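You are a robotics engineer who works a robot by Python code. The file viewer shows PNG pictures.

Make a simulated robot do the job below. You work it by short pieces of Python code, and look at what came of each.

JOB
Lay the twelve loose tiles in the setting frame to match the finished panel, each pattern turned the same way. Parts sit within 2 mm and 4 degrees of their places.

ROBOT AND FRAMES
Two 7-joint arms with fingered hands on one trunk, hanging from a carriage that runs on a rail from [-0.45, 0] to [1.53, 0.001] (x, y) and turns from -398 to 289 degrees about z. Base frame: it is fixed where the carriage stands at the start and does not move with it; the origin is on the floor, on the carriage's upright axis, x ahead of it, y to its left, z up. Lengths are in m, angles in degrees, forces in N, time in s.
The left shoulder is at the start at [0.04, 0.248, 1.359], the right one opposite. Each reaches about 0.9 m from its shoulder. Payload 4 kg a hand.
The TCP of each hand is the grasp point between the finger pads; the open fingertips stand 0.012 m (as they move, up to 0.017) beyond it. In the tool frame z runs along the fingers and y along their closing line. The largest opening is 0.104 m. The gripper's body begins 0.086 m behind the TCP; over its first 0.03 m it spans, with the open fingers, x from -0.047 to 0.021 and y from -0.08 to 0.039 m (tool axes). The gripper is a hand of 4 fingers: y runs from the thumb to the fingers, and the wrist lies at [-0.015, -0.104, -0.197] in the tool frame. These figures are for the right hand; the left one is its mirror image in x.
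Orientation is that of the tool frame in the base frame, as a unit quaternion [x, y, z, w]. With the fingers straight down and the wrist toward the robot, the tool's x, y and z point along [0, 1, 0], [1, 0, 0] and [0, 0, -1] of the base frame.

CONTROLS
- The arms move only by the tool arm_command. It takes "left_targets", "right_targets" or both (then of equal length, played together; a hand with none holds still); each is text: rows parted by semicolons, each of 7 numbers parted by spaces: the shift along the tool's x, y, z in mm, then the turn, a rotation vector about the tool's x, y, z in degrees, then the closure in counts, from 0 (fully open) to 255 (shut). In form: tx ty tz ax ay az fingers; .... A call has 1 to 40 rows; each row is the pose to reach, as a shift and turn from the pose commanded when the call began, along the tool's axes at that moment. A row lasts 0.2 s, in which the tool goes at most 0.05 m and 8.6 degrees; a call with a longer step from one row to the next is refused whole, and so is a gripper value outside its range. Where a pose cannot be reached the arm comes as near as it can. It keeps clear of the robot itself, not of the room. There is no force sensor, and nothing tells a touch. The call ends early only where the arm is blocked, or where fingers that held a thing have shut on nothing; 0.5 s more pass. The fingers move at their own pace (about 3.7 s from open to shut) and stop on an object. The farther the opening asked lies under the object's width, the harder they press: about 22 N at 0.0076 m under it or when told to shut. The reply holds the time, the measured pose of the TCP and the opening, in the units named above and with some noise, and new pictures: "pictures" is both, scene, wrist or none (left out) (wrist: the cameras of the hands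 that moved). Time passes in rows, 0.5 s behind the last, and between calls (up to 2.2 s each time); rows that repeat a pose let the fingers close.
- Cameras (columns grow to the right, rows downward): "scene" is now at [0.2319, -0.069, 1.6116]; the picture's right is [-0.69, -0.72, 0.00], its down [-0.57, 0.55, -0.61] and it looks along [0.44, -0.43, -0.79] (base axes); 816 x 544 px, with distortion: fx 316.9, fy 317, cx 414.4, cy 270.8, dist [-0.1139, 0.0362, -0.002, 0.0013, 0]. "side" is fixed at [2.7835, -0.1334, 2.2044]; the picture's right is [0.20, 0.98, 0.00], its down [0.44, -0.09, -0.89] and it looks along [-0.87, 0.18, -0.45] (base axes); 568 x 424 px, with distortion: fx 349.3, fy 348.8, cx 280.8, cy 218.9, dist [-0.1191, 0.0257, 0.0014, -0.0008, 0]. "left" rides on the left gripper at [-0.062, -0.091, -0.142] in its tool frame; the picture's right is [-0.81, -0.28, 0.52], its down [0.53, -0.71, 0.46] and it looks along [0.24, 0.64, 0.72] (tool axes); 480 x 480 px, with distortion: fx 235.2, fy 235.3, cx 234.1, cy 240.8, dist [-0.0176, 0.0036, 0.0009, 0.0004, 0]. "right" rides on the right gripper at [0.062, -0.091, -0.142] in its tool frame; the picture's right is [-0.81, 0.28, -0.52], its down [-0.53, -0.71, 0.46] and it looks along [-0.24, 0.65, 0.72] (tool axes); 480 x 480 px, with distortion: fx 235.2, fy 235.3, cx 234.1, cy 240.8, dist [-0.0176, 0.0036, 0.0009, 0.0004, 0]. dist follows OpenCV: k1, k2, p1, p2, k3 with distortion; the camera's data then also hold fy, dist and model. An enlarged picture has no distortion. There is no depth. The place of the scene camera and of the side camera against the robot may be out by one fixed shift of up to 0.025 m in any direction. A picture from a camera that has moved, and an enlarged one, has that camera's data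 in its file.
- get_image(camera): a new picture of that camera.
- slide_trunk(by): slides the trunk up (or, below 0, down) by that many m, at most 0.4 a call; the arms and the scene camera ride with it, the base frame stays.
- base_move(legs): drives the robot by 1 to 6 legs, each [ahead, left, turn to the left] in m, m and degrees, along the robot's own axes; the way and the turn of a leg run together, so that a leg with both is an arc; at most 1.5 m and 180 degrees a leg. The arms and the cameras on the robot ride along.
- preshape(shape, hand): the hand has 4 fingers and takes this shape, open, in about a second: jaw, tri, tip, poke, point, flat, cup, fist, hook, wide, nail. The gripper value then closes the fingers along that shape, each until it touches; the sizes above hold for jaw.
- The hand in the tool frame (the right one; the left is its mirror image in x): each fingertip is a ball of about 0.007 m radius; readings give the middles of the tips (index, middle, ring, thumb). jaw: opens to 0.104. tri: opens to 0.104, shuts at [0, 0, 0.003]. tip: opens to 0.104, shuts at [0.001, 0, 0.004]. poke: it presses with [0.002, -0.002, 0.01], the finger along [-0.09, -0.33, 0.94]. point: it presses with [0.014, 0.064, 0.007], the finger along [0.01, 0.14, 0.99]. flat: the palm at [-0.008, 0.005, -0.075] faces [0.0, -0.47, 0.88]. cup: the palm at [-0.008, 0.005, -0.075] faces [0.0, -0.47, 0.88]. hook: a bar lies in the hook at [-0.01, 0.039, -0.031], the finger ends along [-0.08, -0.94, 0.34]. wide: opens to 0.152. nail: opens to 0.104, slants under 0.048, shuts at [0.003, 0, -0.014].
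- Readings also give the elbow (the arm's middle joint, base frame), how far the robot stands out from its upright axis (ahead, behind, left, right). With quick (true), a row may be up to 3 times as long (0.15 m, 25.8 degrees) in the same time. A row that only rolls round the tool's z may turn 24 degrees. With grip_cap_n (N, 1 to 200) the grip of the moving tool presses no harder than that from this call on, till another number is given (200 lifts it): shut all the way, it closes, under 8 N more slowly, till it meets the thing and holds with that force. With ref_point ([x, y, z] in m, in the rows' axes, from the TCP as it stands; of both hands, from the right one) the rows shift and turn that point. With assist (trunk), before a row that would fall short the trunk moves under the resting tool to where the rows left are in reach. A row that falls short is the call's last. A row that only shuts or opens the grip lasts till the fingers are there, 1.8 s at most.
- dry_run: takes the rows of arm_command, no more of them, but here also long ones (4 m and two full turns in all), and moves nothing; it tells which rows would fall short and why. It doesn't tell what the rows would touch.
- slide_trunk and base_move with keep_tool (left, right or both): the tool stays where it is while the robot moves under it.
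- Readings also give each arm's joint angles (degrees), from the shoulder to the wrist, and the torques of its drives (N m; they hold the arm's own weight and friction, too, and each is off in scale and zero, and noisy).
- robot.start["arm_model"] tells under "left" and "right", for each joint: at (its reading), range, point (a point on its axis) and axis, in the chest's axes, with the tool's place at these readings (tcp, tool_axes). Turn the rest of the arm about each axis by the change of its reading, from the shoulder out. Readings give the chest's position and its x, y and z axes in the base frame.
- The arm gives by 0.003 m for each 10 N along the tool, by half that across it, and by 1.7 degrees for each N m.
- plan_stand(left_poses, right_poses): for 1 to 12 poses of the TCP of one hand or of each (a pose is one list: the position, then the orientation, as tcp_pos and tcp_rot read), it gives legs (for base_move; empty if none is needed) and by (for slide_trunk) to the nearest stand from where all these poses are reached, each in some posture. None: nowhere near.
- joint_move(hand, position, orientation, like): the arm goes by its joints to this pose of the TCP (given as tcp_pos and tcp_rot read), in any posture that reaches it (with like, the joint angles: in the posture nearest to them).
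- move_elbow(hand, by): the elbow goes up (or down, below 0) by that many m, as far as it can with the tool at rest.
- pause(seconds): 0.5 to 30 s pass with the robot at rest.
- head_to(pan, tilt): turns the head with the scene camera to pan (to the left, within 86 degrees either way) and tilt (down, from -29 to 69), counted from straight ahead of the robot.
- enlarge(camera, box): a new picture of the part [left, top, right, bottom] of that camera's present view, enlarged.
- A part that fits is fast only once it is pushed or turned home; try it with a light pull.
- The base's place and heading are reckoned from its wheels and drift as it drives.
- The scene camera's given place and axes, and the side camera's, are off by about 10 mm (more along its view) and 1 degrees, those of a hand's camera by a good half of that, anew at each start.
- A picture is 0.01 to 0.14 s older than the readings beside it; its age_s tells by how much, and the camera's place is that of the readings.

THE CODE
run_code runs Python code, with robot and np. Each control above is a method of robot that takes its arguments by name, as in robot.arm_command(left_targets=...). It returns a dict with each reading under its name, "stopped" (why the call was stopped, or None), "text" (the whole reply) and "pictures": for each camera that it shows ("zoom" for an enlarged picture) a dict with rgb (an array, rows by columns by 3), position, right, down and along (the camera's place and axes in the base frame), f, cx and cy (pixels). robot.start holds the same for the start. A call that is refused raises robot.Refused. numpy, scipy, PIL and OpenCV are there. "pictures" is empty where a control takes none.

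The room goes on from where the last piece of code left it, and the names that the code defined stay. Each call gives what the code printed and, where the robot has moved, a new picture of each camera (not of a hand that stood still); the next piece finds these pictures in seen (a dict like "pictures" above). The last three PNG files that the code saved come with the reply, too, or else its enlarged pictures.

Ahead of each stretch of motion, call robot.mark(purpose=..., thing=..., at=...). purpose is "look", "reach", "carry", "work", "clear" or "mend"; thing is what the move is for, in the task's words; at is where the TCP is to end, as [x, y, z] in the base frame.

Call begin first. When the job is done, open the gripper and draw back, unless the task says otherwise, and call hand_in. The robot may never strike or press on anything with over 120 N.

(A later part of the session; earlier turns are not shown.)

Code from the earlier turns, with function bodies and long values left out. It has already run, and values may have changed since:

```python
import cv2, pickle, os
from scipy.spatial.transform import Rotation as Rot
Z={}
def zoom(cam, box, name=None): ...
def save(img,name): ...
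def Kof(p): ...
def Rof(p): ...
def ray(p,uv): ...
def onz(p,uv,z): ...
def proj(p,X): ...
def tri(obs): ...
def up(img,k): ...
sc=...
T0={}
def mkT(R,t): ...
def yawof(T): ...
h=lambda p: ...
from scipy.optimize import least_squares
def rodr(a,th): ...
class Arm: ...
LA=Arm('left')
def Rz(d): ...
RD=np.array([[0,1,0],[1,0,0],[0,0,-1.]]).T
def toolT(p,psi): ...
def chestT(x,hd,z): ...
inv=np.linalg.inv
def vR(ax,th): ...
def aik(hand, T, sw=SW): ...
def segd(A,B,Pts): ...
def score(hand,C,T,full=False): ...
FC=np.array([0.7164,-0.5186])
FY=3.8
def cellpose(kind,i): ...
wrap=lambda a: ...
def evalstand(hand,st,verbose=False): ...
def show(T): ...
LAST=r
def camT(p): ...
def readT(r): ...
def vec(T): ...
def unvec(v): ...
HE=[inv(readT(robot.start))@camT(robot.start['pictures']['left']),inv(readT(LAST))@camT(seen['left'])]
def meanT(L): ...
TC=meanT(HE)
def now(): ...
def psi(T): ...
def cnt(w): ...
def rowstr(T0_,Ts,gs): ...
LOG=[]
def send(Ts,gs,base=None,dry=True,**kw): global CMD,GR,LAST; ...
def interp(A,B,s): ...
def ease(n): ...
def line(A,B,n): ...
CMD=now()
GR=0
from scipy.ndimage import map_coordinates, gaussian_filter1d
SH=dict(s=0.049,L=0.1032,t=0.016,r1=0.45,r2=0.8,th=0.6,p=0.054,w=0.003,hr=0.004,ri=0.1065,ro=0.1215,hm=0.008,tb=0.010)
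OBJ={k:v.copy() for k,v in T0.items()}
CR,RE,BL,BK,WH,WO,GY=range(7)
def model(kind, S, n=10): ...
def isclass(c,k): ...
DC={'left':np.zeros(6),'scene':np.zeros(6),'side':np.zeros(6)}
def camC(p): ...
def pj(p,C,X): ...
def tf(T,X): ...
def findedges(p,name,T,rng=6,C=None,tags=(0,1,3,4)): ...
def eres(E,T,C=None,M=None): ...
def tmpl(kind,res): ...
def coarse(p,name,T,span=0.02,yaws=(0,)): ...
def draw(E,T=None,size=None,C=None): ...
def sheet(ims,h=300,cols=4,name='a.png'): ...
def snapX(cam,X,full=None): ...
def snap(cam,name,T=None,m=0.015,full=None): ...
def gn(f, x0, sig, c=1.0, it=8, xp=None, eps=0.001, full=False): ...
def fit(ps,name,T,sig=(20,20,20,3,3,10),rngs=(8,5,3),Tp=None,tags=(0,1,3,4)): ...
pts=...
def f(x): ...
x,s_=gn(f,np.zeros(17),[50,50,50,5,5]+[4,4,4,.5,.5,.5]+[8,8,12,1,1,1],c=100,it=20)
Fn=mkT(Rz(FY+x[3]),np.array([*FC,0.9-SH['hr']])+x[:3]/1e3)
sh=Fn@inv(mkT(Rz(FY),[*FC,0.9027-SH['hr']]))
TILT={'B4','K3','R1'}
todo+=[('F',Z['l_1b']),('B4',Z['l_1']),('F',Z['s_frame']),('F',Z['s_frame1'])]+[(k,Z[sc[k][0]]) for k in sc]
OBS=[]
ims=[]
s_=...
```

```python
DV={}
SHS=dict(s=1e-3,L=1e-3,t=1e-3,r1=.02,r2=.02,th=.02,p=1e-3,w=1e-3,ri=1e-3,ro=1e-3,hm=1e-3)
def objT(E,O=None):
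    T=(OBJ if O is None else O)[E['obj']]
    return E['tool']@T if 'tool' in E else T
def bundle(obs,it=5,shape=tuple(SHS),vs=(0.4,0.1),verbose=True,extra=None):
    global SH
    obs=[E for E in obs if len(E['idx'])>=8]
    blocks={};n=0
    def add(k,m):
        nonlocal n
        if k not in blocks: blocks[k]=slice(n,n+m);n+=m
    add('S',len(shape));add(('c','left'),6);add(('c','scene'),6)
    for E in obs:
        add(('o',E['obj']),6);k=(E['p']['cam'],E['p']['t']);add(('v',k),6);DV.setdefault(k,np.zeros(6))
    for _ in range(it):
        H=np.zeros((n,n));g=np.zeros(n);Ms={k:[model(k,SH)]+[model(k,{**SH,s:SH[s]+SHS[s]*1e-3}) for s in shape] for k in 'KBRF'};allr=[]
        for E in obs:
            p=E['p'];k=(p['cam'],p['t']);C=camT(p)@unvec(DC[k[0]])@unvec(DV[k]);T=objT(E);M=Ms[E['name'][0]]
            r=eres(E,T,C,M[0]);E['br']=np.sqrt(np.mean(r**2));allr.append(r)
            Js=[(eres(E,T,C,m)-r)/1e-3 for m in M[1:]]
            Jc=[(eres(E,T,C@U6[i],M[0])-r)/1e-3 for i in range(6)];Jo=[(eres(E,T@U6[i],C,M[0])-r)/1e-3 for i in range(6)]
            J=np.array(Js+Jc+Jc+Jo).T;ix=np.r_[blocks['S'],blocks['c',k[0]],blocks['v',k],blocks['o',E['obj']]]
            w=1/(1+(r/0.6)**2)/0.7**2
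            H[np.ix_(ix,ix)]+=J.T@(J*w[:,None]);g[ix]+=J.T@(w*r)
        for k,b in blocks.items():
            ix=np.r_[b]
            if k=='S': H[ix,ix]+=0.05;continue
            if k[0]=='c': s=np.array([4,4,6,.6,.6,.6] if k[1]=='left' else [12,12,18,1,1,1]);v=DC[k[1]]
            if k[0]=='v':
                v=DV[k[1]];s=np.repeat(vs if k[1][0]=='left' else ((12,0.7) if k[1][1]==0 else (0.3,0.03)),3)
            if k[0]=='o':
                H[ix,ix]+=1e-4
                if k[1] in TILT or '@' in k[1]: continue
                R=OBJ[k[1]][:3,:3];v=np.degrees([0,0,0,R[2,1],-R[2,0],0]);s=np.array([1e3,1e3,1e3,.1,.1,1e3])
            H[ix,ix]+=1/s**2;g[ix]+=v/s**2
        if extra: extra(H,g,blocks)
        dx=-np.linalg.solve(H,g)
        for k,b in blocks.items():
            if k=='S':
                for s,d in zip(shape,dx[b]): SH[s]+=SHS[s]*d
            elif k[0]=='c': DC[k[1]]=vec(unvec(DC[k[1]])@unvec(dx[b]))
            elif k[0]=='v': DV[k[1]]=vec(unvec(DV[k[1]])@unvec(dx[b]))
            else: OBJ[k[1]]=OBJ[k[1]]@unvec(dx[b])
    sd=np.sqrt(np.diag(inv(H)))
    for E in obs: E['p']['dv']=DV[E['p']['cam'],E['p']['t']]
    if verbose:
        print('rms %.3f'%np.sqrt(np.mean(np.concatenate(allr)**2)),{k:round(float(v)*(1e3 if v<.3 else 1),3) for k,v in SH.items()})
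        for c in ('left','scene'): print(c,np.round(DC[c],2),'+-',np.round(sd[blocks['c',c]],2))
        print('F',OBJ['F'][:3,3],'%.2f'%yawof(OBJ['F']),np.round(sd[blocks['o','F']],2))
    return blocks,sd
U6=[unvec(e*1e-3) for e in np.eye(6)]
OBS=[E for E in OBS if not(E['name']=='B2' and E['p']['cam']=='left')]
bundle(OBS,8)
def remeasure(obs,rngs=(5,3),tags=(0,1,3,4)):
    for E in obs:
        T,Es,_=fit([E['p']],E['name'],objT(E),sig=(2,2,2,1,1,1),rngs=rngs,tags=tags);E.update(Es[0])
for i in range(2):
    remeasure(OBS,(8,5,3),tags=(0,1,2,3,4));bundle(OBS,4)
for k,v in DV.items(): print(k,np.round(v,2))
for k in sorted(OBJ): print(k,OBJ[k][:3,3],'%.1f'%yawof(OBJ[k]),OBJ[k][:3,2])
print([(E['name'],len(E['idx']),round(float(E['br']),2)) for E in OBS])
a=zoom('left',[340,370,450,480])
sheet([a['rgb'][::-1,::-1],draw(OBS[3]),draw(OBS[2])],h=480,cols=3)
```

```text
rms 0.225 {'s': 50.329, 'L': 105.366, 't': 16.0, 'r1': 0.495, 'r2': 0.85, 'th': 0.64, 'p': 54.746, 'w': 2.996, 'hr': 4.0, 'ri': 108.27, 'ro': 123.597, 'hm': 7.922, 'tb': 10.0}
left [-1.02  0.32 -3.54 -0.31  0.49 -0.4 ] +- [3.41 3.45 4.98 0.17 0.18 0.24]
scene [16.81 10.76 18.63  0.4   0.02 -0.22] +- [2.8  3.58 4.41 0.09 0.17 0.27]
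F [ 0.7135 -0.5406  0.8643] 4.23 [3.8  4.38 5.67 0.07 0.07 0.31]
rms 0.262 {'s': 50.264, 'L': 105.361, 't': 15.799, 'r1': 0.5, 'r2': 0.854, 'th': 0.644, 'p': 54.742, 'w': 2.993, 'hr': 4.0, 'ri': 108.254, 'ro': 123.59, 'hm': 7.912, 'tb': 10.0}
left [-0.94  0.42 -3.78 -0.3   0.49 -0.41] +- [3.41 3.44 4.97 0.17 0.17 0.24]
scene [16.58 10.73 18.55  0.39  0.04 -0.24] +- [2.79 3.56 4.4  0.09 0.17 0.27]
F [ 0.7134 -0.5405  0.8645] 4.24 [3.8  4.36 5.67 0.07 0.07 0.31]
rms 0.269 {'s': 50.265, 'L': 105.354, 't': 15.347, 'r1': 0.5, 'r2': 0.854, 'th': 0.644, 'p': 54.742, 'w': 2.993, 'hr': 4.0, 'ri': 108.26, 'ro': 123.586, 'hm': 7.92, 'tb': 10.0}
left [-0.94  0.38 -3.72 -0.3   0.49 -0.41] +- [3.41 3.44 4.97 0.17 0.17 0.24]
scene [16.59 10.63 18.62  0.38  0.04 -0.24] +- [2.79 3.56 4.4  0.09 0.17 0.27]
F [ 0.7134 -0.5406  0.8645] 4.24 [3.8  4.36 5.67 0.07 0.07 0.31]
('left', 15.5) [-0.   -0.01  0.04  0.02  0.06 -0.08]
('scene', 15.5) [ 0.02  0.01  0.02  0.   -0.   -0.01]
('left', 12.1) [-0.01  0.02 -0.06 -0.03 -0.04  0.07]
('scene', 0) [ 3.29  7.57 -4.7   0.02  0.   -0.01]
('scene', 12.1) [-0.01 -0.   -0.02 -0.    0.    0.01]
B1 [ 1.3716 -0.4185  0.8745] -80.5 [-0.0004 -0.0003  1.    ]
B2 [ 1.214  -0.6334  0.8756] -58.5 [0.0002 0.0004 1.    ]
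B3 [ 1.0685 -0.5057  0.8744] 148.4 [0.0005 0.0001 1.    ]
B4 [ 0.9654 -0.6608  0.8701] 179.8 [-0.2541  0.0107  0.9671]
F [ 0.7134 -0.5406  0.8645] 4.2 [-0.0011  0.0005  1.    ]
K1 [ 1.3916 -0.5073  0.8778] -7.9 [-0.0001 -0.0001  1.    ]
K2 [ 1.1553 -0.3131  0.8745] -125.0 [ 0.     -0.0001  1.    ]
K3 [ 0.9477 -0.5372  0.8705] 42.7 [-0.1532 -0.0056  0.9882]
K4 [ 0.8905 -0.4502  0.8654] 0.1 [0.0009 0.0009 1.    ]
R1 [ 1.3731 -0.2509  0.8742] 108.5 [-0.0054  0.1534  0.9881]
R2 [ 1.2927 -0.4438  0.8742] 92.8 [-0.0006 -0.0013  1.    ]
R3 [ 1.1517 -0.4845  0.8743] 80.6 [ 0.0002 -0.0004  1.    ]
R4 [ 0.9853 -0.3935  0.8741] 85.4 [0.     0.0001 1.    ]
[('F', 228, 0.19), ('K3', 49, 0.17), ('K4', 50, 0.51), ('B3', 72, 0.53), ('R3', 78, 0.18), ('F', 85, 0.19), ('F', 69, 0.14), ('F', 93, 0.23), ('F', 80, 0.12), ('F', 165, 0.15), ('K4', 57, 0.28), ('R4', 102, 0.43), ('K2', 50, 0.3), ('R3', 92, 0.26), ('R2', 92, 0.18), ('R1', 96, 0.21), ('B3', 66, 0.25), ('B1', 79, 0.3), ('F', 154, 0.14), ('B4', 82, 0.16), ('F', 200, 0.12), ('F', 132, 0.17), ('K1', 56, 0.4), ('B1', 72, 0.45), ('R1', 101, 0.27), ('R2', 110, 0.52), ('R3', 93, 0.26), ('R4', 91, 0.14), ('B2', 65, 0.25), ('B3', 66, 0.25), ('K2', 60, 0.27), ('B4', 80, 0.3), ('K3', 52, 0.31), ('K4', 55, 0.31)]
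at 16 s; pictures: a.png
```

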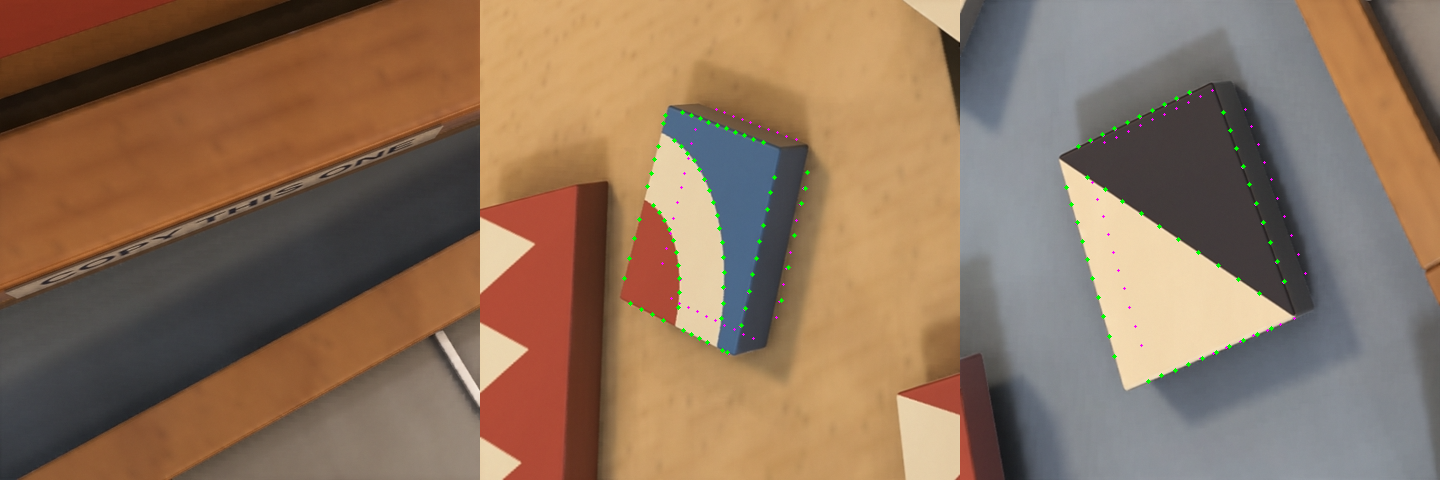

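```python
_model0=model
_MC={}
def model(kind,S):
    key=(kind,)+tuple(S.values())
    if key in _MC: return _MC[key]
    M=_model0(kind,S)
    if kind=='F':
        uu=np.linspace(-.9,.9,16);A=[M]
        for k in range(4):
            R=rodr([0,0,1],k*np.pi/2)
            for r_,sg in ((S['ri'],1),(S['ro'],-1)):
                A.append(np.c_[np.c_[uu*r_,0*uu+r_,0*uu]@R.T,np.tile(np.r_[R@[sg,0,0],-1,-1,R@[0,-sg,0],2],(16,1))])
        M=np.vstack(A)
    if len(_MC)>500: _MC.clear()
    _MC[key]=M;return M
SHS['hr']=1e-3;SH['t']=0.014
for i in range(2):
    remeasure(OBS,(5,3),tags=(0,1,2,3,4));bundle(OBS,4,shape=tuple(SHS))
print([(E['name'],len(E['idx']),round(float(E['br']),2)) for E in OBS])
for k in ('K4','K2','B2'): print(k,OBJ[k][:3,3],'%.1f'%yawof(OBJ[k]),OBJ[k][:3,2])
TIPS=[]
def tipview(tips=None):
    tips=np.array(LAST['left_fingertips'] if tips is None else tips);N=now();ims=[]
    for ids in ((0,1),(3,)):
        X=tf(N,tips[list(ids)]);p=snapX('left',np.vstack([X+0.012,X-0.012,X+[.012,-.012,0],X-[.012,-.012,0]]));TIPS.append((p,tips,ids));ims.append(drawtips(p,tips,ids))
    return ims
def drawtips(p,tips,ids):
    im=up(p['rgb'],2);C=TC@unvec(DC['left'])
    for i in ids:
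        v=tips[i]-C[:3,3];v/=np.linalg.norm(v);a=np.cross(v,[1,0,0]);a/=np.linalg.norm(a);b=np.cross(v,a)
        th=np.linspace(0,2*np.pi,36)[:,None]
        for q in pj(p,C,np.vstack([tips[i]+0.007*(np.cos(th)*a+np.sin(th)*b),tips[i]])): cv2.circle(im,(int(q[0]*2+1),int(q[1]*2+1)),2,(0,255,0),-1)
    return im
ims=tipview()
t0_=np.array(robot.start['left_fingertips'])
sheet(ims+[drawtips(Z['l_tips_jaw'],t0_,(0,1,2)),drawtips(Z['l_thumb_jaw'],t0_,(3,))],h=560,cols=2)
```

```text
rms 0.218 {'s': 50.341, 'L': 105.442, 't': 13.593, 'r1': 0.5, 'r2': 0.854, 'th': 0.644, 'p': 54.772, 'w': 2.992, 'hr': 3.308, 'ri': 108.305, 'ro': 123.643, 'hm': 7.231, 'tb': 10.0}
left [-1.02  0.39 -3.63 -0.3   0.47 -0.39] +- [3.41 3.44 4.96 0.17 0.17 0.24]
scene [16.72 10.95 18.33  0.43  0.01 -0.22] +- [2.77 3.55 4.39 0.09 0.17 0.27]
F [ 0.7137 -0.5408  0.8649] 4.23 [3.8  4.35 5.67 0.07 0.07 0.31]
rms 0.218 {'s': 50.346, 'L': 105.446, 't': 13.591, 'r1': 0.5, 'r2': 0.854, 'th': 0.644, 'p': 54.774, 'w': 2.993, 'hr': 3.319, 'ri': 108.313, 'ro': 123.646, 'hm': 7.251, 'tb': 10.0}
left [-1.05  0.4  -3.61 -0.3   0.47 -0.39] +- [3.41 3.44 4.96 0.17 0.17 0.24]
scene [16.69 10.96 18.34  0.43  0.02 -0.22] +- [2.77 3.55 4.4  0.09 0.17 0.27]
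F [ 0.7137 -0.5408  0.8649] 4.22 [3.8  4.35 5.67 0.07 0.07 0.31]
[('F', 246, 0.19), ('K3', 51, 0.13), ('K4', 60, 0.43), ('B3', 76, 0.58), ('R3', 80, 0.18), ('F', 95, 0.18), ('F', 87, 0.14), ('F', 103, 0.22), ('F', 97, 0.12), ('F', 173, 0.17), ('K4', 57, 0.23), ('R4', 102, 0.33), ('K2', 60, 0.27), ('R3', 102, 0.25), ('R2', 102, 0.18), ('R1', 102, 0.15), ('B3', 76, 0.24), ('B1', 86, 0.26), ('F', 178, 0.16), ('B4', 81, 0.1), ('F', 264, 0.15), ('F', 146, 0.19), ('K1', 60, 0.17), ('B1', 85, 0.25), ('R1', 109, 0.15), ('R2', 110, 0.17), ('R3', 102, 0.22), ('R4', 101, 0.13), ('B2', 86, 0.22), ('B3', 76, 0.25), ('K2', 69, 0.21), ('B4', 85, 0.15), ('K3', 59, 0.2), ('K4', 68, 0.3)]
K4 [ 0.891  -0.4505  0.8651] 0.1 [0.0007 0.0007 1.    ]
K2 [ 1.156  -0.3134  0.8745] -125.0 [0.0001 0.0001 1.    ]
B2 [ 1.2146 -0.6338  0.8757] -58.5 [0.0002 0.0005 1.    ]
at 16 s; pictures: a.png
```

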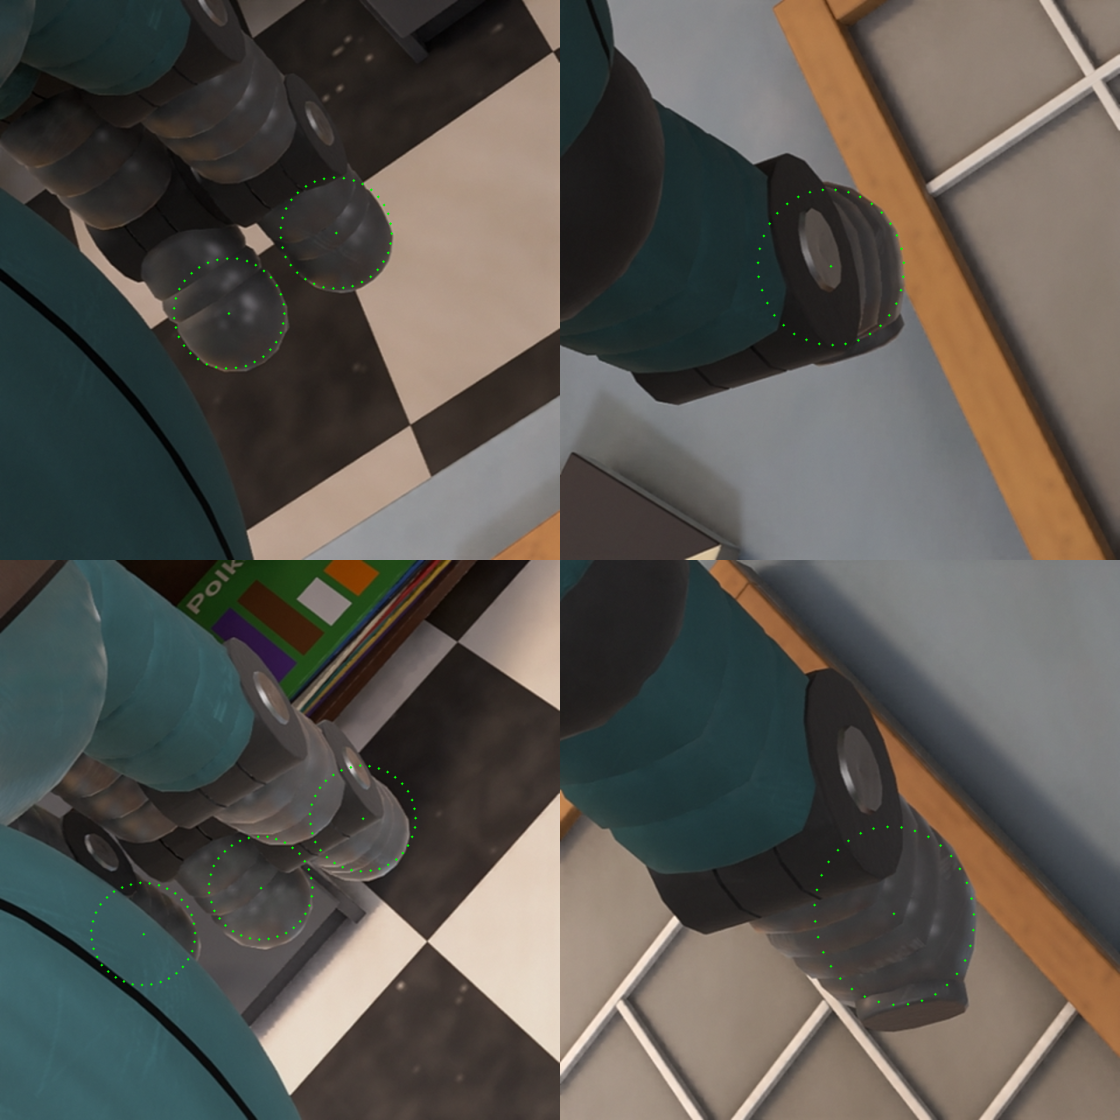

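```python
def sstep(x): x=np.clip(x,0,1);return x*x*(3-2*x)
def upsi(T):
    a=psi(T);return a-360 if a>60 else a   # hand heading in -300..60
def tiltof(T): return Rot.from_matrix(T[:3,:3]@(Rz(psi(T))@RD).T).as_rotvec()
def dense(A,B,ha,hb,r0=0.08,r1=0.92,via=None):
    s=np.linspace(0,1,400)[:,None];a,b=A[:3,3],B[:3,3];U=np.array([0,0,1.])
    P=[a,a+U*ha*0.6,a+U*ha+(b-a)*0.1,b+U*hb+(a-b)*0.1,b+U*hb*0.6,b]
    if via is not None: P[2]=P[2]+via;P[3]=P[3]+via
    X=sum(c*(1-s)**(5-i)*s**i*P[i] for i,c in enumerate((1,5,10,10,5,1)))
    u=sstep((s[:,0]-r0)/(r1-r0));ta,tb=tiltof(A),tiltof(B);pa,pb=upsi(A),upsi(B)
    R=(Rot.from_rotvec(ta+(tb-ta)*u[:,None])*Rot.from_euler('z',(pa+(pb-pa)*u)[:,None],degrees=True)).as_matrix()@RD
    return [mkT(r,x) for r,x in zip(R,X)]
def timed(D,v=0.045,w=7.5,acc=0.22):
    X=np.array([T[:3,3] for T in D]);R=Rot.from_matrix([T[:3,:3] for T in D])
    dl=np.maximum(np.linalg.norm(np.diff(X,axis=0),axis=1)/v,np.degrees((R[1:]*R[:-1].inv()).magnitude())/w)+1e-9
    L=np.r_[0,np.cumsum(dl)];n=2
    while True:
        k=np.arange(n);sp=np.minimum(1,acc*np.minimum(k+0.7,n-k-0.5))
        if sp.sum()>=L[-1]: break
        n+=1
    f=np.interp(np.cumsum(sp)/sp.sum()*L[-1],L,np.arange(len(D)));out=[]
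    for x in f:
        i=min(int(x),len(D)-2);out.append(interp(D[i],D[i+1],x-i))
    return out
def check(Ts,base=None):
    t=robot.dry_run(left_targets=rowstr(CMD if base is None else base,Ts,[GR]*len(Ts)))['text']
    ok=t.startswith('every row is in reach')
    if not ok: print(t)
    return ok
pre=toolT(OBJ['B2'][:3,3]+[0,0,0.04],yawof(OBJ['B2']))
robot.mark(purpose='reach',thing='blue corner tile',at=[float(x) for x in OBJ['B2'][:3,3]])
CMD=now()
Ts=timed(dense(CMD,pre,0,0.06));print(len(Ts))
if check(Ts): r=send(Ts,GR)
```

```text
17
t 19.5 stopped None pos [ 1.2153 -0.6328  0.9172] psi -58.51 err(tool) [ 1.08 -0.49 -1.51  0.06  0.28  0.  ] w 0.0686
  q [24.5, 77.1, -66.4, 78.0, 30.8, -36.1, 93.9] elbow [1.2357, -0.2832, 1.3509] chest [0.7463, 0.0005, 1.4389]
  tips [[-7.9, 40.8, 3.6], [8.9, 41.4, 4.1], [25.5, -7.1, -55.0], [0.2, -41.3, 2.9]]
at 19 s; pictures: scene, left, side
```

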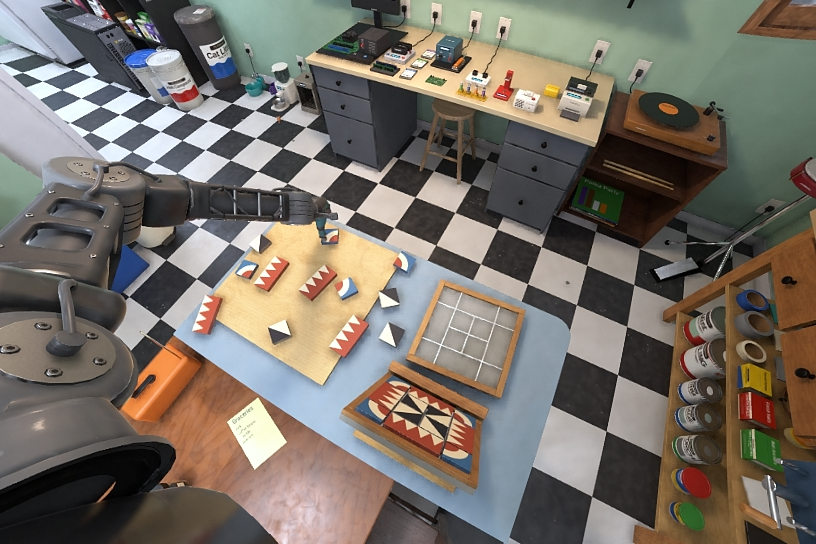

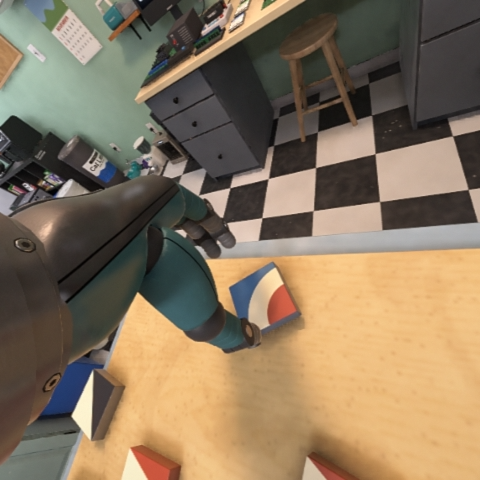

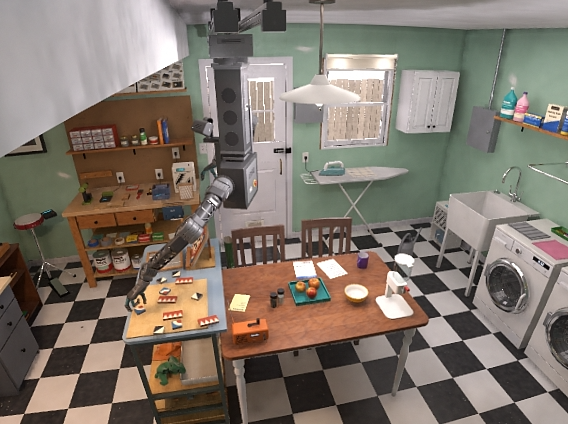

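```python
def observe(cam,name,obj=None,T=None,span=0.008,m=0.008,keep=True,sig=(10,10,5,2,2,5),tags=(0,1,2,3,4),quiet=False,yaws=(0,),p=None,tool=None):
    obj=name if obj is None else obj
    T=OBJ[obj] if T is None else T
    p=snap(cam,name,T,m) if p is None else p
    if p is None: return None
    T1,s_=coarse(p,name,T,span,yaws) if span else (T,0)
    T1,Es,sd_=fit([p],name,T1,sig=sig,rngs=(10,6),tags=(0,1,3,4));T1,Es,sd_=fit([p],name,T1,sig=sig,rngs=(4,3),tags=tags)
    E=Es[0];E['obj']=obj
    if tool is not None: E['tool']=tool
    if not quiet: print(obj,cam,'%.2f'%s_,len(E['idx']),'rms %.2f'%E['rms'],'d',np.round((T1[:3,3]-T[:3,3])*1e3,2),'dyaw %.2f'%wrap(yawof(T1)-yawof(T)),'n',np.round(T1[:2,2],3))
    if keep: OBS.append(E)
    return E
Es=[observe('left',n) for n in ('B2','K1')]+[observe('scene',n,span=0 if n=='F' else 0.006,m=0.004) for n in ('F','B2','K1','B4','K3','B1')]
b,s_=bundle(OBS,5,shape=tuple(SHS))
for k,v in DV.items(): print(k,np.round(v,2))
for k in sorted(OBJ): print(k,OBJ[k][:3,3],'%.1f'%yawof(OBJ[k]),OBJ[k][:3,2])
print([round(float(E['br']),2) for E in Es])
ims=tipview()
sheet([draw(Es[0]),draw(Es[1]),draw(Es[3])]+ims,h=480,cols=3)
```

```text
B2 left 0.91 65 rms 0.45 d [-4.78  2.61  3.08] dyaw -0.18 n [0.021 0.006]
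K1 left 0.99 42 rms 0.16 d [-2.58  1.13  0.7 ] dyaw 0.02 n [-0.001  0.005]
F scene 0.00 221 rms 0.13 d [ 0.05 -0.1  -0.37] dyaw 0.02 n [-0.002  0.002]
B2 scene 0.71 68 rms 0.23 d [ 1.49 -0.49 -0.44] dyaw -0.26 n [0.012 0.013]
K1 scene 0.97 60 rms 0.26 d [ 3.38 -1.13 -1.15] dyaw 0.07 n [ 0.002 -0.002]
B4 scene 0.95 76 rms 0.15 d [-1.02  1.93  3.45] dyaw 0.28 n [-0.269 -0.003]
K3 scene 0.98 58 rms 0.08 d [0.08 0.43 1.07] dyaw -0.14 n [-0.144  0.003]
B1 scene 0.93 86 rms 0.25 d [-2.45  0.81  2.91] dyaw 0.08 n [ 0.005 -0.005]
rms 0.232 {'s': 49.844, 'L': 104.275, 't': 13.421, 'r1': 0.503, 'r2': 0.856, 'th': 0.645, 'p': 54.177, 'w': 2.963, 'hr': 3.32, 'ri': 107.147, 'ro': 122.293, 'hm': 7.22, 'tb': 10.0}
left [ 3.43 -1.   -8.83 -0.11  0.68 -0.08] +- [3.13 2.86 4.28 0.14 0.13 0.17]
scene [20.08 14.98 17.98  0.39  0.24  0.14] +- [2.15 2.93 4.28 0.07 0.12 0.2 ]
F [ 0.7064 -0.5353  0.8717] 3.81 [2.92 2.84 4.91 0.06 0.06 0.22]
('left', 15.5) [ 0.47 -0.25 -0.61  0.03  0.06 -0.08]
('scene', 15.5) [-0.03  0.03  0.01  0.    0.   -0.01]
('left', 12.1) [-0.26  0.33  0.35 -0.03 -0.04  0.04]
('scene', 0) [-4.43  6.02 -4.32  0.07  0.07 -0.05]
('scene', 12.1) [-0.02  0.   -0.01 -0.   -0.    0.  ]
('left', 19.5) [-0.17 -0.08  0.22 -0.01 -0.01  0.04]
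('scene', 19.5) [ 0.07 -0.03  0.01 -0.    0.    0.  ]
B1 [ 1.3586 -0.4192  0.8812] -80.8 [ 0.0002 -0.0005  1.    ]
B2 [ 1.2027 -0.6317  0.8813] -58.9 [0.0007 0.0012 1.    ]
B3 [ 1.0582 -0.5034  0.8811] 148.0 [ 0.0005 -0.0006  1.    ]
B4 [ 0.9536 -0.655   0.8782] 179.4 [-0.2511  0.0053  0.968 ]
F [ 0.7064 -0.5353  0.8717] 3.8 [-0.0015  0.0007  1.    ]
K1 [ 1.3829 -0.5095  0.8815] -8.4 [-0.0017 -0.0003  1.    ]
K2 [ 1.1455 -0.3135  0.881 ] -125.4 [0.0004 0.0001 1.    ]
K3 [ 0.9386 -0.5338  0.8768] 42.2 [-0.1484 -0.0011  0.9889]
K4 [ 0.8825 -0.4472  0.8718] -0.3 [0.0008 0.0005 1.    ]
R1 [ 1.3615 -0.2535  0.8808] 108.1 [-0.0025  0.1553  0.9879]
R2 [ 1.2803 -0.4438  0.881 ] 92.3 [ 0.0001 -0.0011  1.    ]
R3 [ 1.1406 -0.4831  0.8809] 80.2 [ 0.0009 -0.0006  1.    ]
R4 [ 0.9766 -0.3917  0.8807] 85.0 [0.0006 0.0001 1.    ]
[0.45, 0.19, 0.14, 0.26, 0.28, 0.22, 0.18, 0.23]
at 19 s; pictures: a.png
```

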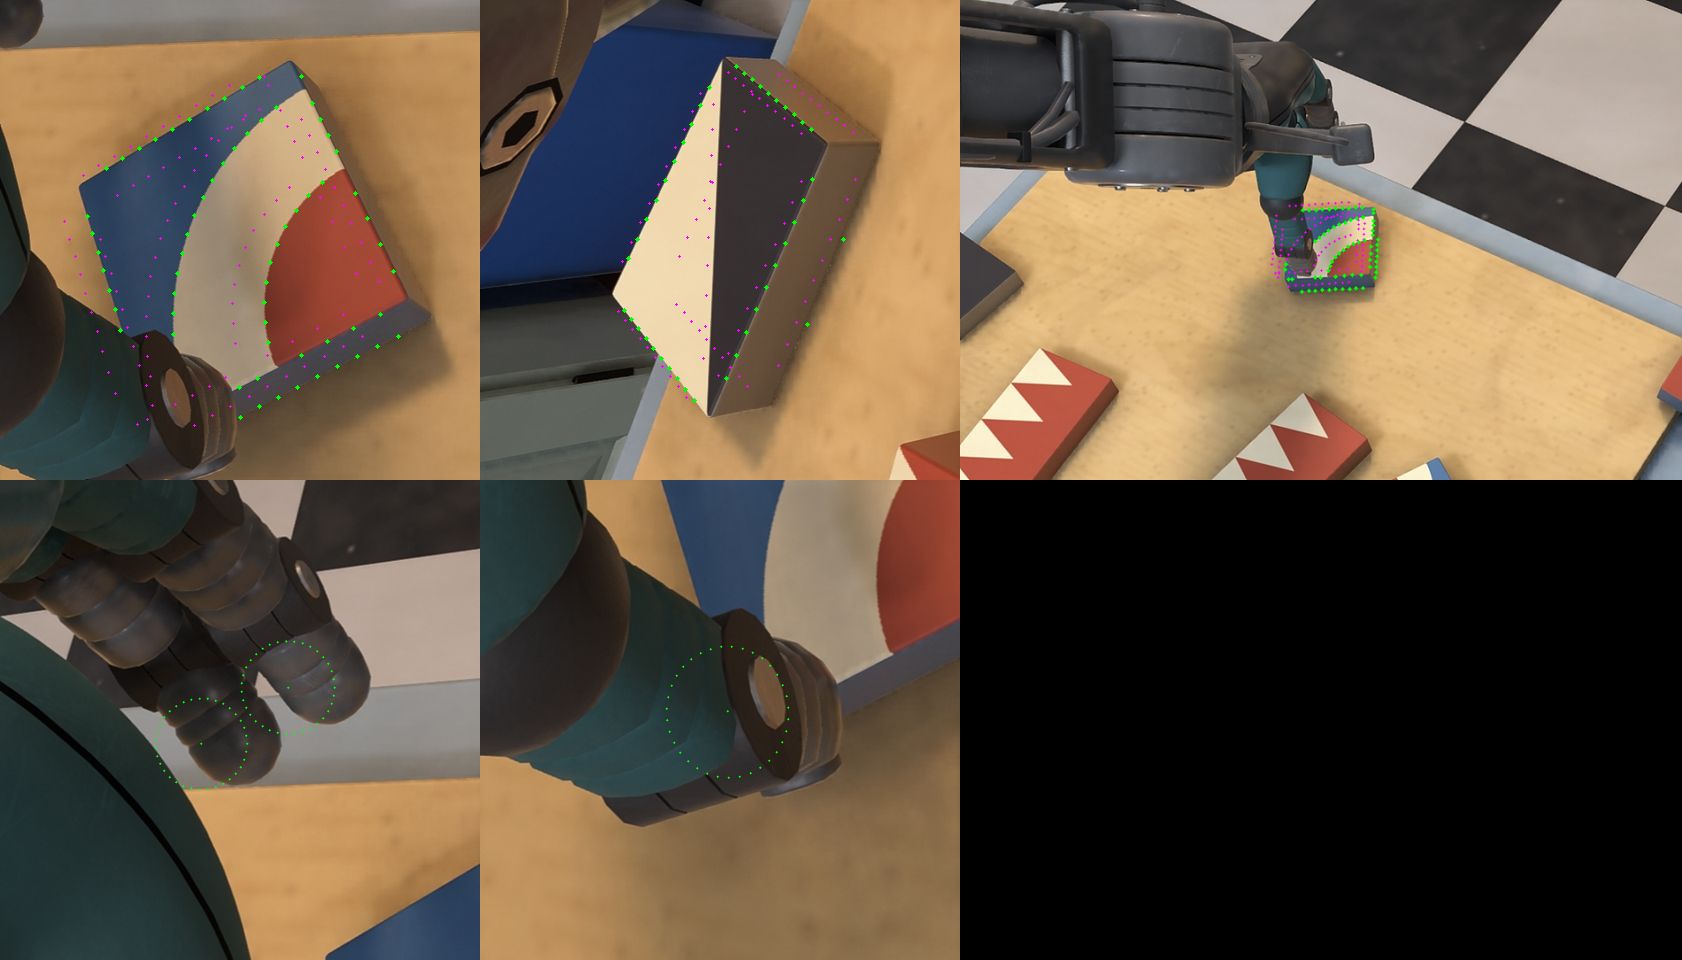

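```python
k=480/560
TIPOBS=[(TIPS[0][0],TIPS[0][1][0],np.array([337,236])*k,.8),(TIPS[0][0],TIPS[0][1][1],np.array([231,316])*k,.8),(TIPS[1][0],TIPS[1][1][3],np.array([271,273])*k,1.3),
(Z['l_tips_jaw'],t0_[1],np.array([261,333])*k,.8),(Z['l_thumb_jaw'],t0_[3],np.array([333,353])*k,1.0),
(TIPS[2][0],TIPS[2][1][0],np.array([325,198.]),.8),(TIPS[2][0],TIPS[2][1][1],np.array([235,259.]),.8)]
def tipres(d):
    C=TC@unvec(DC['left'])@unvec(d);o=[]
    for p,X,uv,s in TIPOBS:
        v=C[:3,:3]@np.r_[(uv-[p['cx'],p['cy']])/p['f'],1];v/=np.linalg.norm(v);e=X-C[:3,3];o.append((e-(e@v)*v)*1e3/s)
    return np.concatenate(o)
def extra(H,g,blocks):
    ix=np.r_[blocks['c','left']];r=tipres(np.zeros(6));J=np.array([(tipres(e*1e-3)-r)/1e-3 for e in np.eye(6)]).T
    H[np.ix_(ix,ix)]+=J.T@J;g[ix]+=J.T@r
b,s_=bundle(OBS,6,shape=tuple(SHS),extra=extra,vs=(0.7,0.12))
print(np.round(tipres(np.zeros(6)).reshape(-1,3),1))
for k,v in DV.items(): print(k,np.round(v,2))
N=now()
def intool(E): 
    p=E['p'];return TC@unvec(DC['left'])@inv(camC(p))@objT(E)
print('B2',OBJ['B2'][:3,3],yawof(OBJ['B2']),'via hand',(N@intool(Es[0]))[:3,3])
print([np.round(vec(inv(TC)@h),2) for h in HE])
for c,M,rd in LOG:
    Ch=mkT(np.array(rd['chest axes']).T,rd['chest position']);print('fk vs cam',np.round(vec(inv(M)@Ch@LA.fk(rd['left_joint angles'])[0]),2))
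```

```text
rms 0.232 {'s': 49.888, 'L': 104.356, 't': 13.428, 'r1': 0.503, 'r2': 0.856, 'th': 0.645, 'p': 54.213, 'w': 2.965, 'hr': 3.318, 'ri': 107.216, 'ro': 122.376, 'hm': 7.217, 'tb': 10.0}
left [-1.15 -0.52 -4.97 -0.34  0.45 -0.38] +- [0.45 0.47 1.73 0.1  0.1  0.11]
scene [19.08 11.64 20.13  0.41  0.   -0.24] +- [1.03 1.13 1.5  0.07 0.07 0.1 ]
F [ 0.7118 -0.5387  0.871 ] 4.25 [0.75 1.32 1.79 0.06 0.06 0.11]
[[ 0.2 -0.3  0.2]
 [ 0.2 -0.3  0.1]
 [-0.1  0.3 -0.1]
 [-0.2 -0.1  0.2]
 [ 0.  -0.1  0. ]
 [ 0.3  0.  -0.1]
 [-0.2  0.6 -0.4]]
('left', 15.5) [ 0.82 -0.37 -0.99  0.05  0.06 -0.09]
('scene', 15.5) [-0.04  0.02  0.01  0.    0.   -0.01]
('left', 12.1) [-0.46  0.57  0.51 -0.03 -0.04  0.04]
('scene', 0) [ 0.61  5.06 -2.73  0.06  0.03 -0.02]
('scene', 12.1) [-0.02  0.   -0.01 -0.   -0.    0.  ]
('left', 19.5) [-0.29 -0.21  0.38 -0.03  0.    0.04]
('scene', 19.5) [ 0.07 -0.02  0.01 -0.   -0.    0.  ]
B2 [ 1.2093 -0.6313  0.8806] -58.45480023824951 via hand [ 1.2088 -0.6311  0.8807]
[array([ 1.99,  0.06,  1.05, -0.01, -0.06,  0.09]), array([ 2.07, -2.23, -0.63,  0.01,  0.06, -0.09]), array([-0.45, -0.68,  0.52, -0.06, -0.04,  0.02]), array([ 0.26, -1.16, -0.53,  0.09,  0.17,  0.1 ])]
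fk vs cam [-2.89 -0.89  0.77  0.   -0.15 -0.08]
fk vs cam [ 1.5  -0.17  0.9   0.03  0.19 -0.03]
at 19 s; pictures: none, as the robot has not moved
```

```python
CMD=now()
Tt=CMD@intool(Es[0])
G=toolT(Tt[:3,3],yawof(Tt))
Ts=timed(dense(CMD,G,0,0.012),v=0.016,acc=0.5);print(len(Ts))
r=send(Ts+[G,G,G],[GR]*(len(Ts)+1)+[255,255],grip_cap_n=8)
N=now()
E=observe('left','B2',keep=False);E2=observe('scene','B2',keep=False)
print('in tool',np.round((inv(N)@E['T'])[:3,3]*1e3,2),'yaw rel %.2f'%wrap(yawof(E['T'])-psi(N)))
ims=tipview()
sheet([draw(E),E2['p']['rgb']]+ims,h=480,cols=2)
print(r['text'][-600:])
```

```text
5
t 23.3 stopped None pos [ 1.2092 -0.6302  0.8817] psi -58.54 err(tool) [ 0.81 -0.63 -1.   -0.03  0.03  0.1 ] w 0.0439
  q [23.0, 71.9, -66.3, 72.6, 26.7, -34.1, 96.6] elbow [1.2212, -0.2886, 1.3258] chest [0.7464, 0.0004, 1.4389]
  tips [[-8.3, 26.7, 4.3], [8.7, 26.9, 4.0], [25.2, -6.8, -61.5], [0.1, -34.4, 3.0]]
B2 left 0.71 43 rms 0.30 d [-1.28  1.85  1.41] dyaw 0.03 n [ 0.016 -0.007]
B2 scene 0.56 44 rms 0.28 d [-1.3   1.48  1.36] dyaw 0.06 n [0.03  0.003]
in tool [-0.64 -1.24 -0.36] yaw rel 0.12
 [-0.0113, 0.0589, 0.0046], [-0.0284, 0.0586, 0.0002], [0.0007, -0.0601, 0.0016]]
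right_joint angles: [7.9, 146.7, -41.6, 137.9, 66.4, -2.2, 62.4]
right_joint torques: [5.39, 10.1, 3.07, -4.8, 0.01, 0.41, 0.1]
right_elbow: [0.3222, 0.1339, 1.7003]
left joints allow a turn about the tool's z of: [30.0, -90.0]
trunk travel left (down, up): [-0.721, 0.042]
robot x, y, heading: [0.75, 0.0009, -110.8]
stands out: [0.472, 0.094, 0.717, 0.527]
chest position: [0.7464, 0.0004, 1.4389]
chest axes: [[-0.3547, -0.935, 0.0002], [0.935, -0.3547, 0.0003], [-0.0002, 0.0003, 1.0]]
head pan, tilt: [48.0, 60.0]
at 23 s; pictures: scene, left, side, a.png
```

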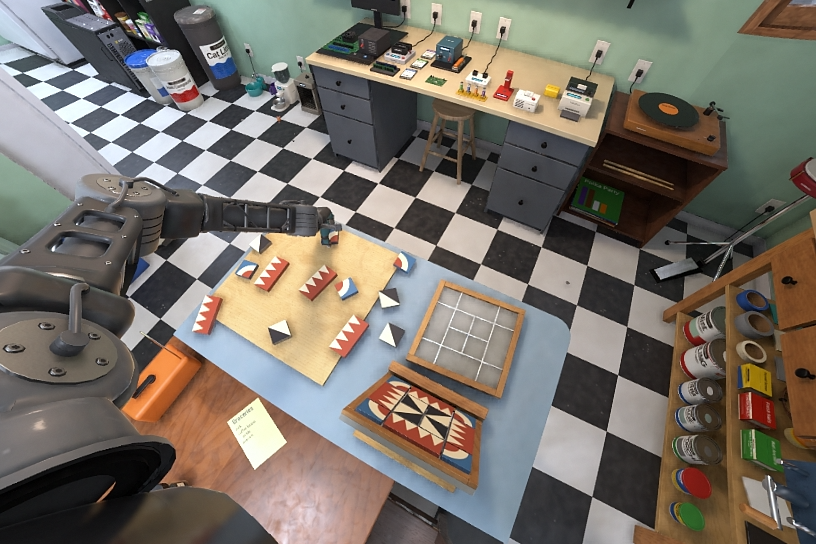

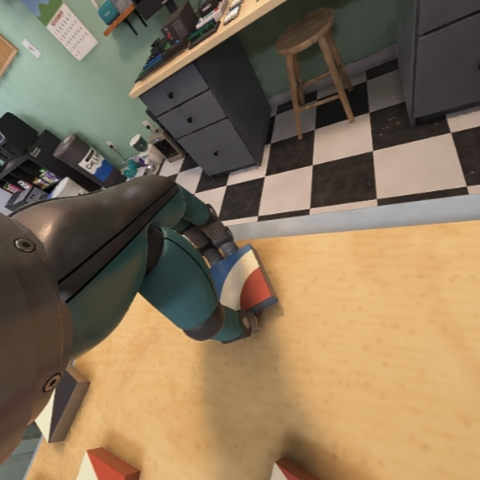

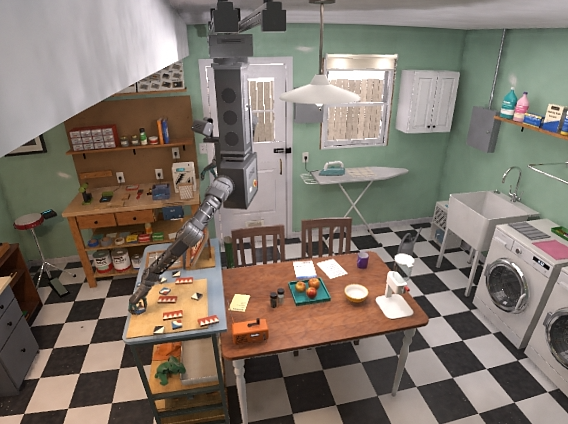

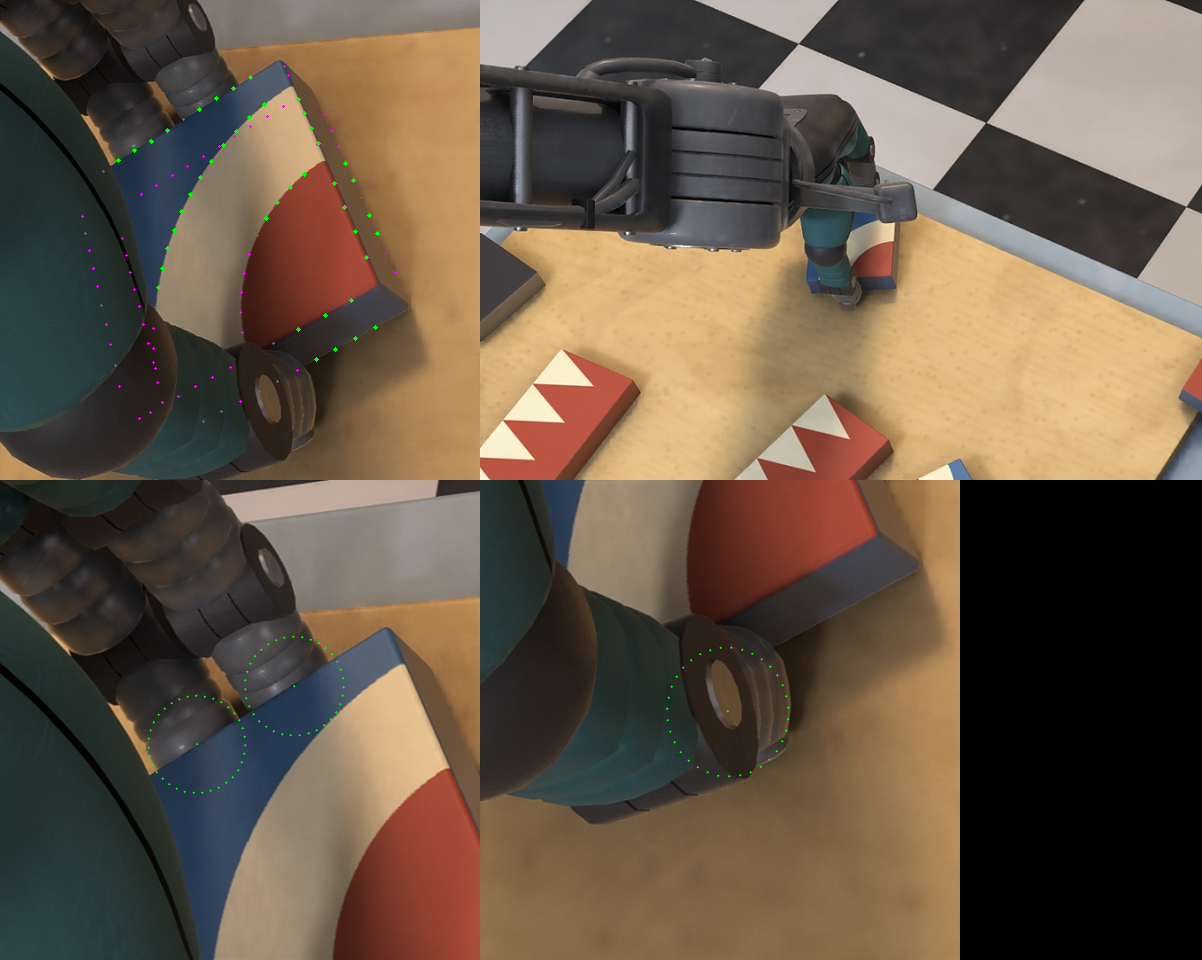

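```python
def cellT(kind,i,F=None):
    F=OBJ['F'] if F is None else F;p=SH['p'];e=(p+SH['w']/2+SH['ri'])/2
    o={'B':[e,e],'R':[0,e],'K':[-p/2,p/2]}[kind]
    return F@mkT(Rz(90*i),Rz(90*i)@np.r_[o,SH['t']])
IH=inv(N)@E['T'];IH[:3,:3]=(inv(G)@mkT(Rz(yawof(Tt)),[0,0,0]))[:3,:3]
def lift(T,dz): T=T.copy();T[2,3]+=dz;return T
goal=cellT('B',2)@inv(IH)
robot.mark(purpose='carry',thing='blue corner tile',at=[float(x) for x in goal[:3,3]])
CMD=now()
Ts=timed(dense(CMD,lift(goal,0.028),0.09,0.06));print(len(Ts),np.array([T[:3,3] for T in Ts])[[0,1,2,3,4,8,-4,-3,-2,-1]])
if check(Ts): r=send(Ts,255)
```

```text
22 [[ 1.2088 -0.6302  0.8882]
 [ 1.2034 -0.6302  0.9031]
 [ 1.1846 -0.63    0.9197]
 [ 1.1572 -0.6299  0.9313]
 [ 1.1246 -0.6297  0.9397]
 [ 0.9912 -0.6289  0.9553]
 [ 0.6637 -0.6269  0.9379]
 [ 0.6435 -0.6267  0.9281]
 [ 0.6359 -0.6267  0.9166]
 [ 0.6354 -0.6267  0.912 ]]
t 28.2 stopped None pos [ 0.635  -0.6268  0.9125] psi -175.68 err(tool) [ 0.06  0.41 -0.52 -0.15 -0.05 -0.07] w 0.043
  q [53.2, 20.3, -74.7, 45.2, 98.4, -42.3, -60.1] elbow [0.9516, -0.3973, 1.2576] chest [0.7463, 0.0005, 1.4392]
  tips [[-8.8, 26.1, 4.5], [8.9, 25.4, 3.5], [24.3, -3.6, -66.5], [0.1, -34.4, 3.0]]
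at 28 s; pictures: scene, left, side
```

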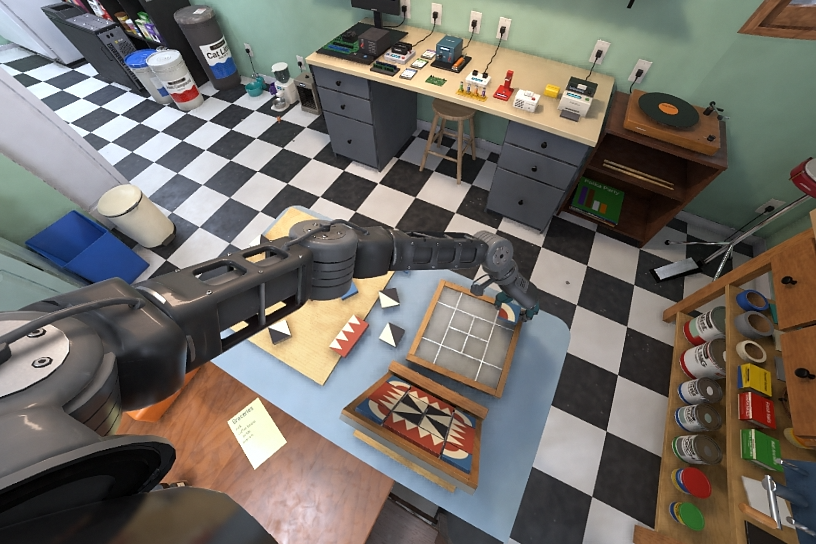

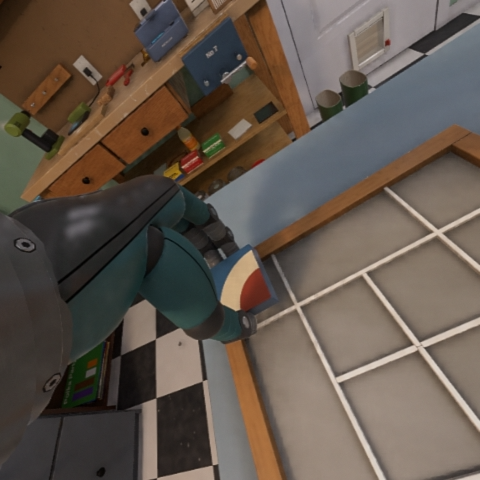

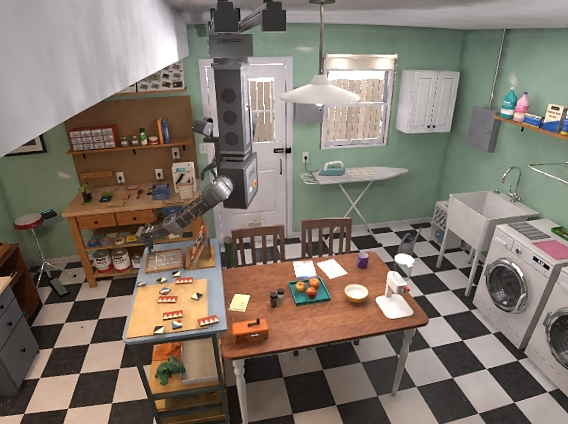

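```python
def zbox(cam,box):
    p=zoom(cam,box);p['cam']=cam;p['t']=LAST['clock'];return p
def frameviews():
    ps=[zbox('left',b) for b in ([130,110,480,460],[210,170,390,350],[220,290,400,470],[320,160,480,320],[320,300,480,460])]
    T,Es,_=fit(ps[:1],'F',OBJ['F'],sig=(5,5,5,.5,.5,.5),rngs=(10,6,3))
    T,Es,sd=fit(ps,'F',T,sig=(5,5,5,.5,.5,.5),rngs=(5,3))
    return T,Es,sd
N=now()
TF,EF,sd_=frameviews();print('F by hand',np.round(vec(inv(OBJ['F'])@TF),2),sd_,[(len(E['idx']),round(E['rms'],2)) for E in EF])
for E in EF: E['obj']='F';OBS.append(E)
key='B2@%.1f'%LAST['clock'];OBJ[key]=N@IH
El=observe('left','B2',key);Esn=observe('scene','B2',key);Ef=observe('scene','F',span=0,m=0.004)
b,s_=bundle(OBS,6,shape=tuple(SHS),extra=extra,vs=(0.7,0.12))
print(np.round(tipres(np.zeros(6)).reshape(-1,3),1).tolist())
for k,v in DV.items(): print(k,np.round(v,2))
print('tile vs cell',np.round(vec(inv(cellT('B',2))@OBJ[key]),2),s_[b['o',key]],El['br'],Esn['br'],[round(E['br'],2) for E in EF])
print('in tool',intool(El))
sheet([draw(El,OBJ[key]),draw(EF[1],OBJ['F']),draw(EF[0],OBJ['F'])],h=480,cols=3)
p=Esn['p'];save(up(p['rgb'][120:400,220:620],3),'b.png')
```

```text
F by hand [-2.78  3.61  1.71 -0.11  0.11 -0.12] [0.0389 0.034  0.1546 0.1009 0.1242 0.0361] [(80, 0.16), (29, 0.13), (29, 0.09), (32, 0.11), (23, 0.08)]
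B2@28.2 left 0.72 57 rms 0.28 d [ 0.13 -0.58 -1.09] dyaw 0.03 n [-0.004 -0.031]
B2@28.2 scene 0.91 70 rms 0.28 d [ 3.54 -3.96 -2.31] dyaw -0.10 n [-0.    -0.033]
F scene 0.00 200 rms 0.14 d [ 0.11 -0.18 -0.37] dyaw 0.01 n [-0.001  0.002]
rms 0.228 {'s': 49.721, 'L': 104.022, 't': 13.374, 'r1': 0.503, 'r2': 0.857, 'th': 0.644, 'p': 54.029, 'w': 2.943, 'hr': 3.345, 'ri': 106.867, 'ro': 121.952, 'hm': 7.259, 'tb': 10.0}
left [-1.44 -0.13 -8.12 -0.24  0.55 -0.3 ] +- [0.39 0.41 0.85 0.08 0.08 0.09]
scene [17.71 12.45 18.33  0.4   0.1  -0.1 ] +- [0.87 1.02 1.06 0.06 0.06 0.09]
F [ 0.7111 -0.5357  0.8748] 4.09 [0.48 0.61 1.04 0.05 0.05 0.09]
[[0.2, -0.2, 0.1], [-0.1, -0.2, 0.2], [-0.5, 1.2, -0.2], [-0.4, -0.2, 0.4], [-0.5, 1.4, -0.1], [0.3, 0.1, -0.2], [-0.5, 0.7, -0.4]]
('left', 15.5) [ 0.68 -0.12 -1.38  0.04  0.07 -0.07]
('scene', 15.5) [-0.06  0.02  0.01  0.    0.   -0.01]
('left', 12.1) [-0.39  0.87  0.14 -0.07 -0.02  0.07]
('scene', 0) [-1.97  3.05 -2.37  0.03  0.05 -0.03]
('scene', 12.1) [-0.02 -0.    0.01  0.   -0.    0.  ]
('left', 19.5) [-0.16 -0.31 -0.23 -0.04 -0.01  0.07]
('scene', 19.5) [ 0.06 -0.02  0.01 -0.   -0.   -0.  ]
('left', 28.2) [-0.41  0.87  0.79 -0.07 -0.04 -0.08]
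('scene', 28.2) [ 0.03  0.01 -0.02 -0.    0.    0.01]
tile vs cell [-2.66  4.47 25.51 -1.84  0.41  0.23] [0.5131 0.712  1.0022 0.2135 0.2855 0.1717] 0.25715957752035834 0.2955015647264081 [np.float64(0.17), np.float64(0.1), np.float64(0.12), np.float64(0.1), np.float64(0.08)]
in tool [[-0.0021  0.9995  0.0311 -0.001 ]
 [ 1.      0.0019  0.0089 -0.0037]
 [ 0.0089  0.0311 -0.9995 -0.002 ]
 [ 0.      0.      0.      1.    ]]
at 28 s; pictures: a.png, b.png
```

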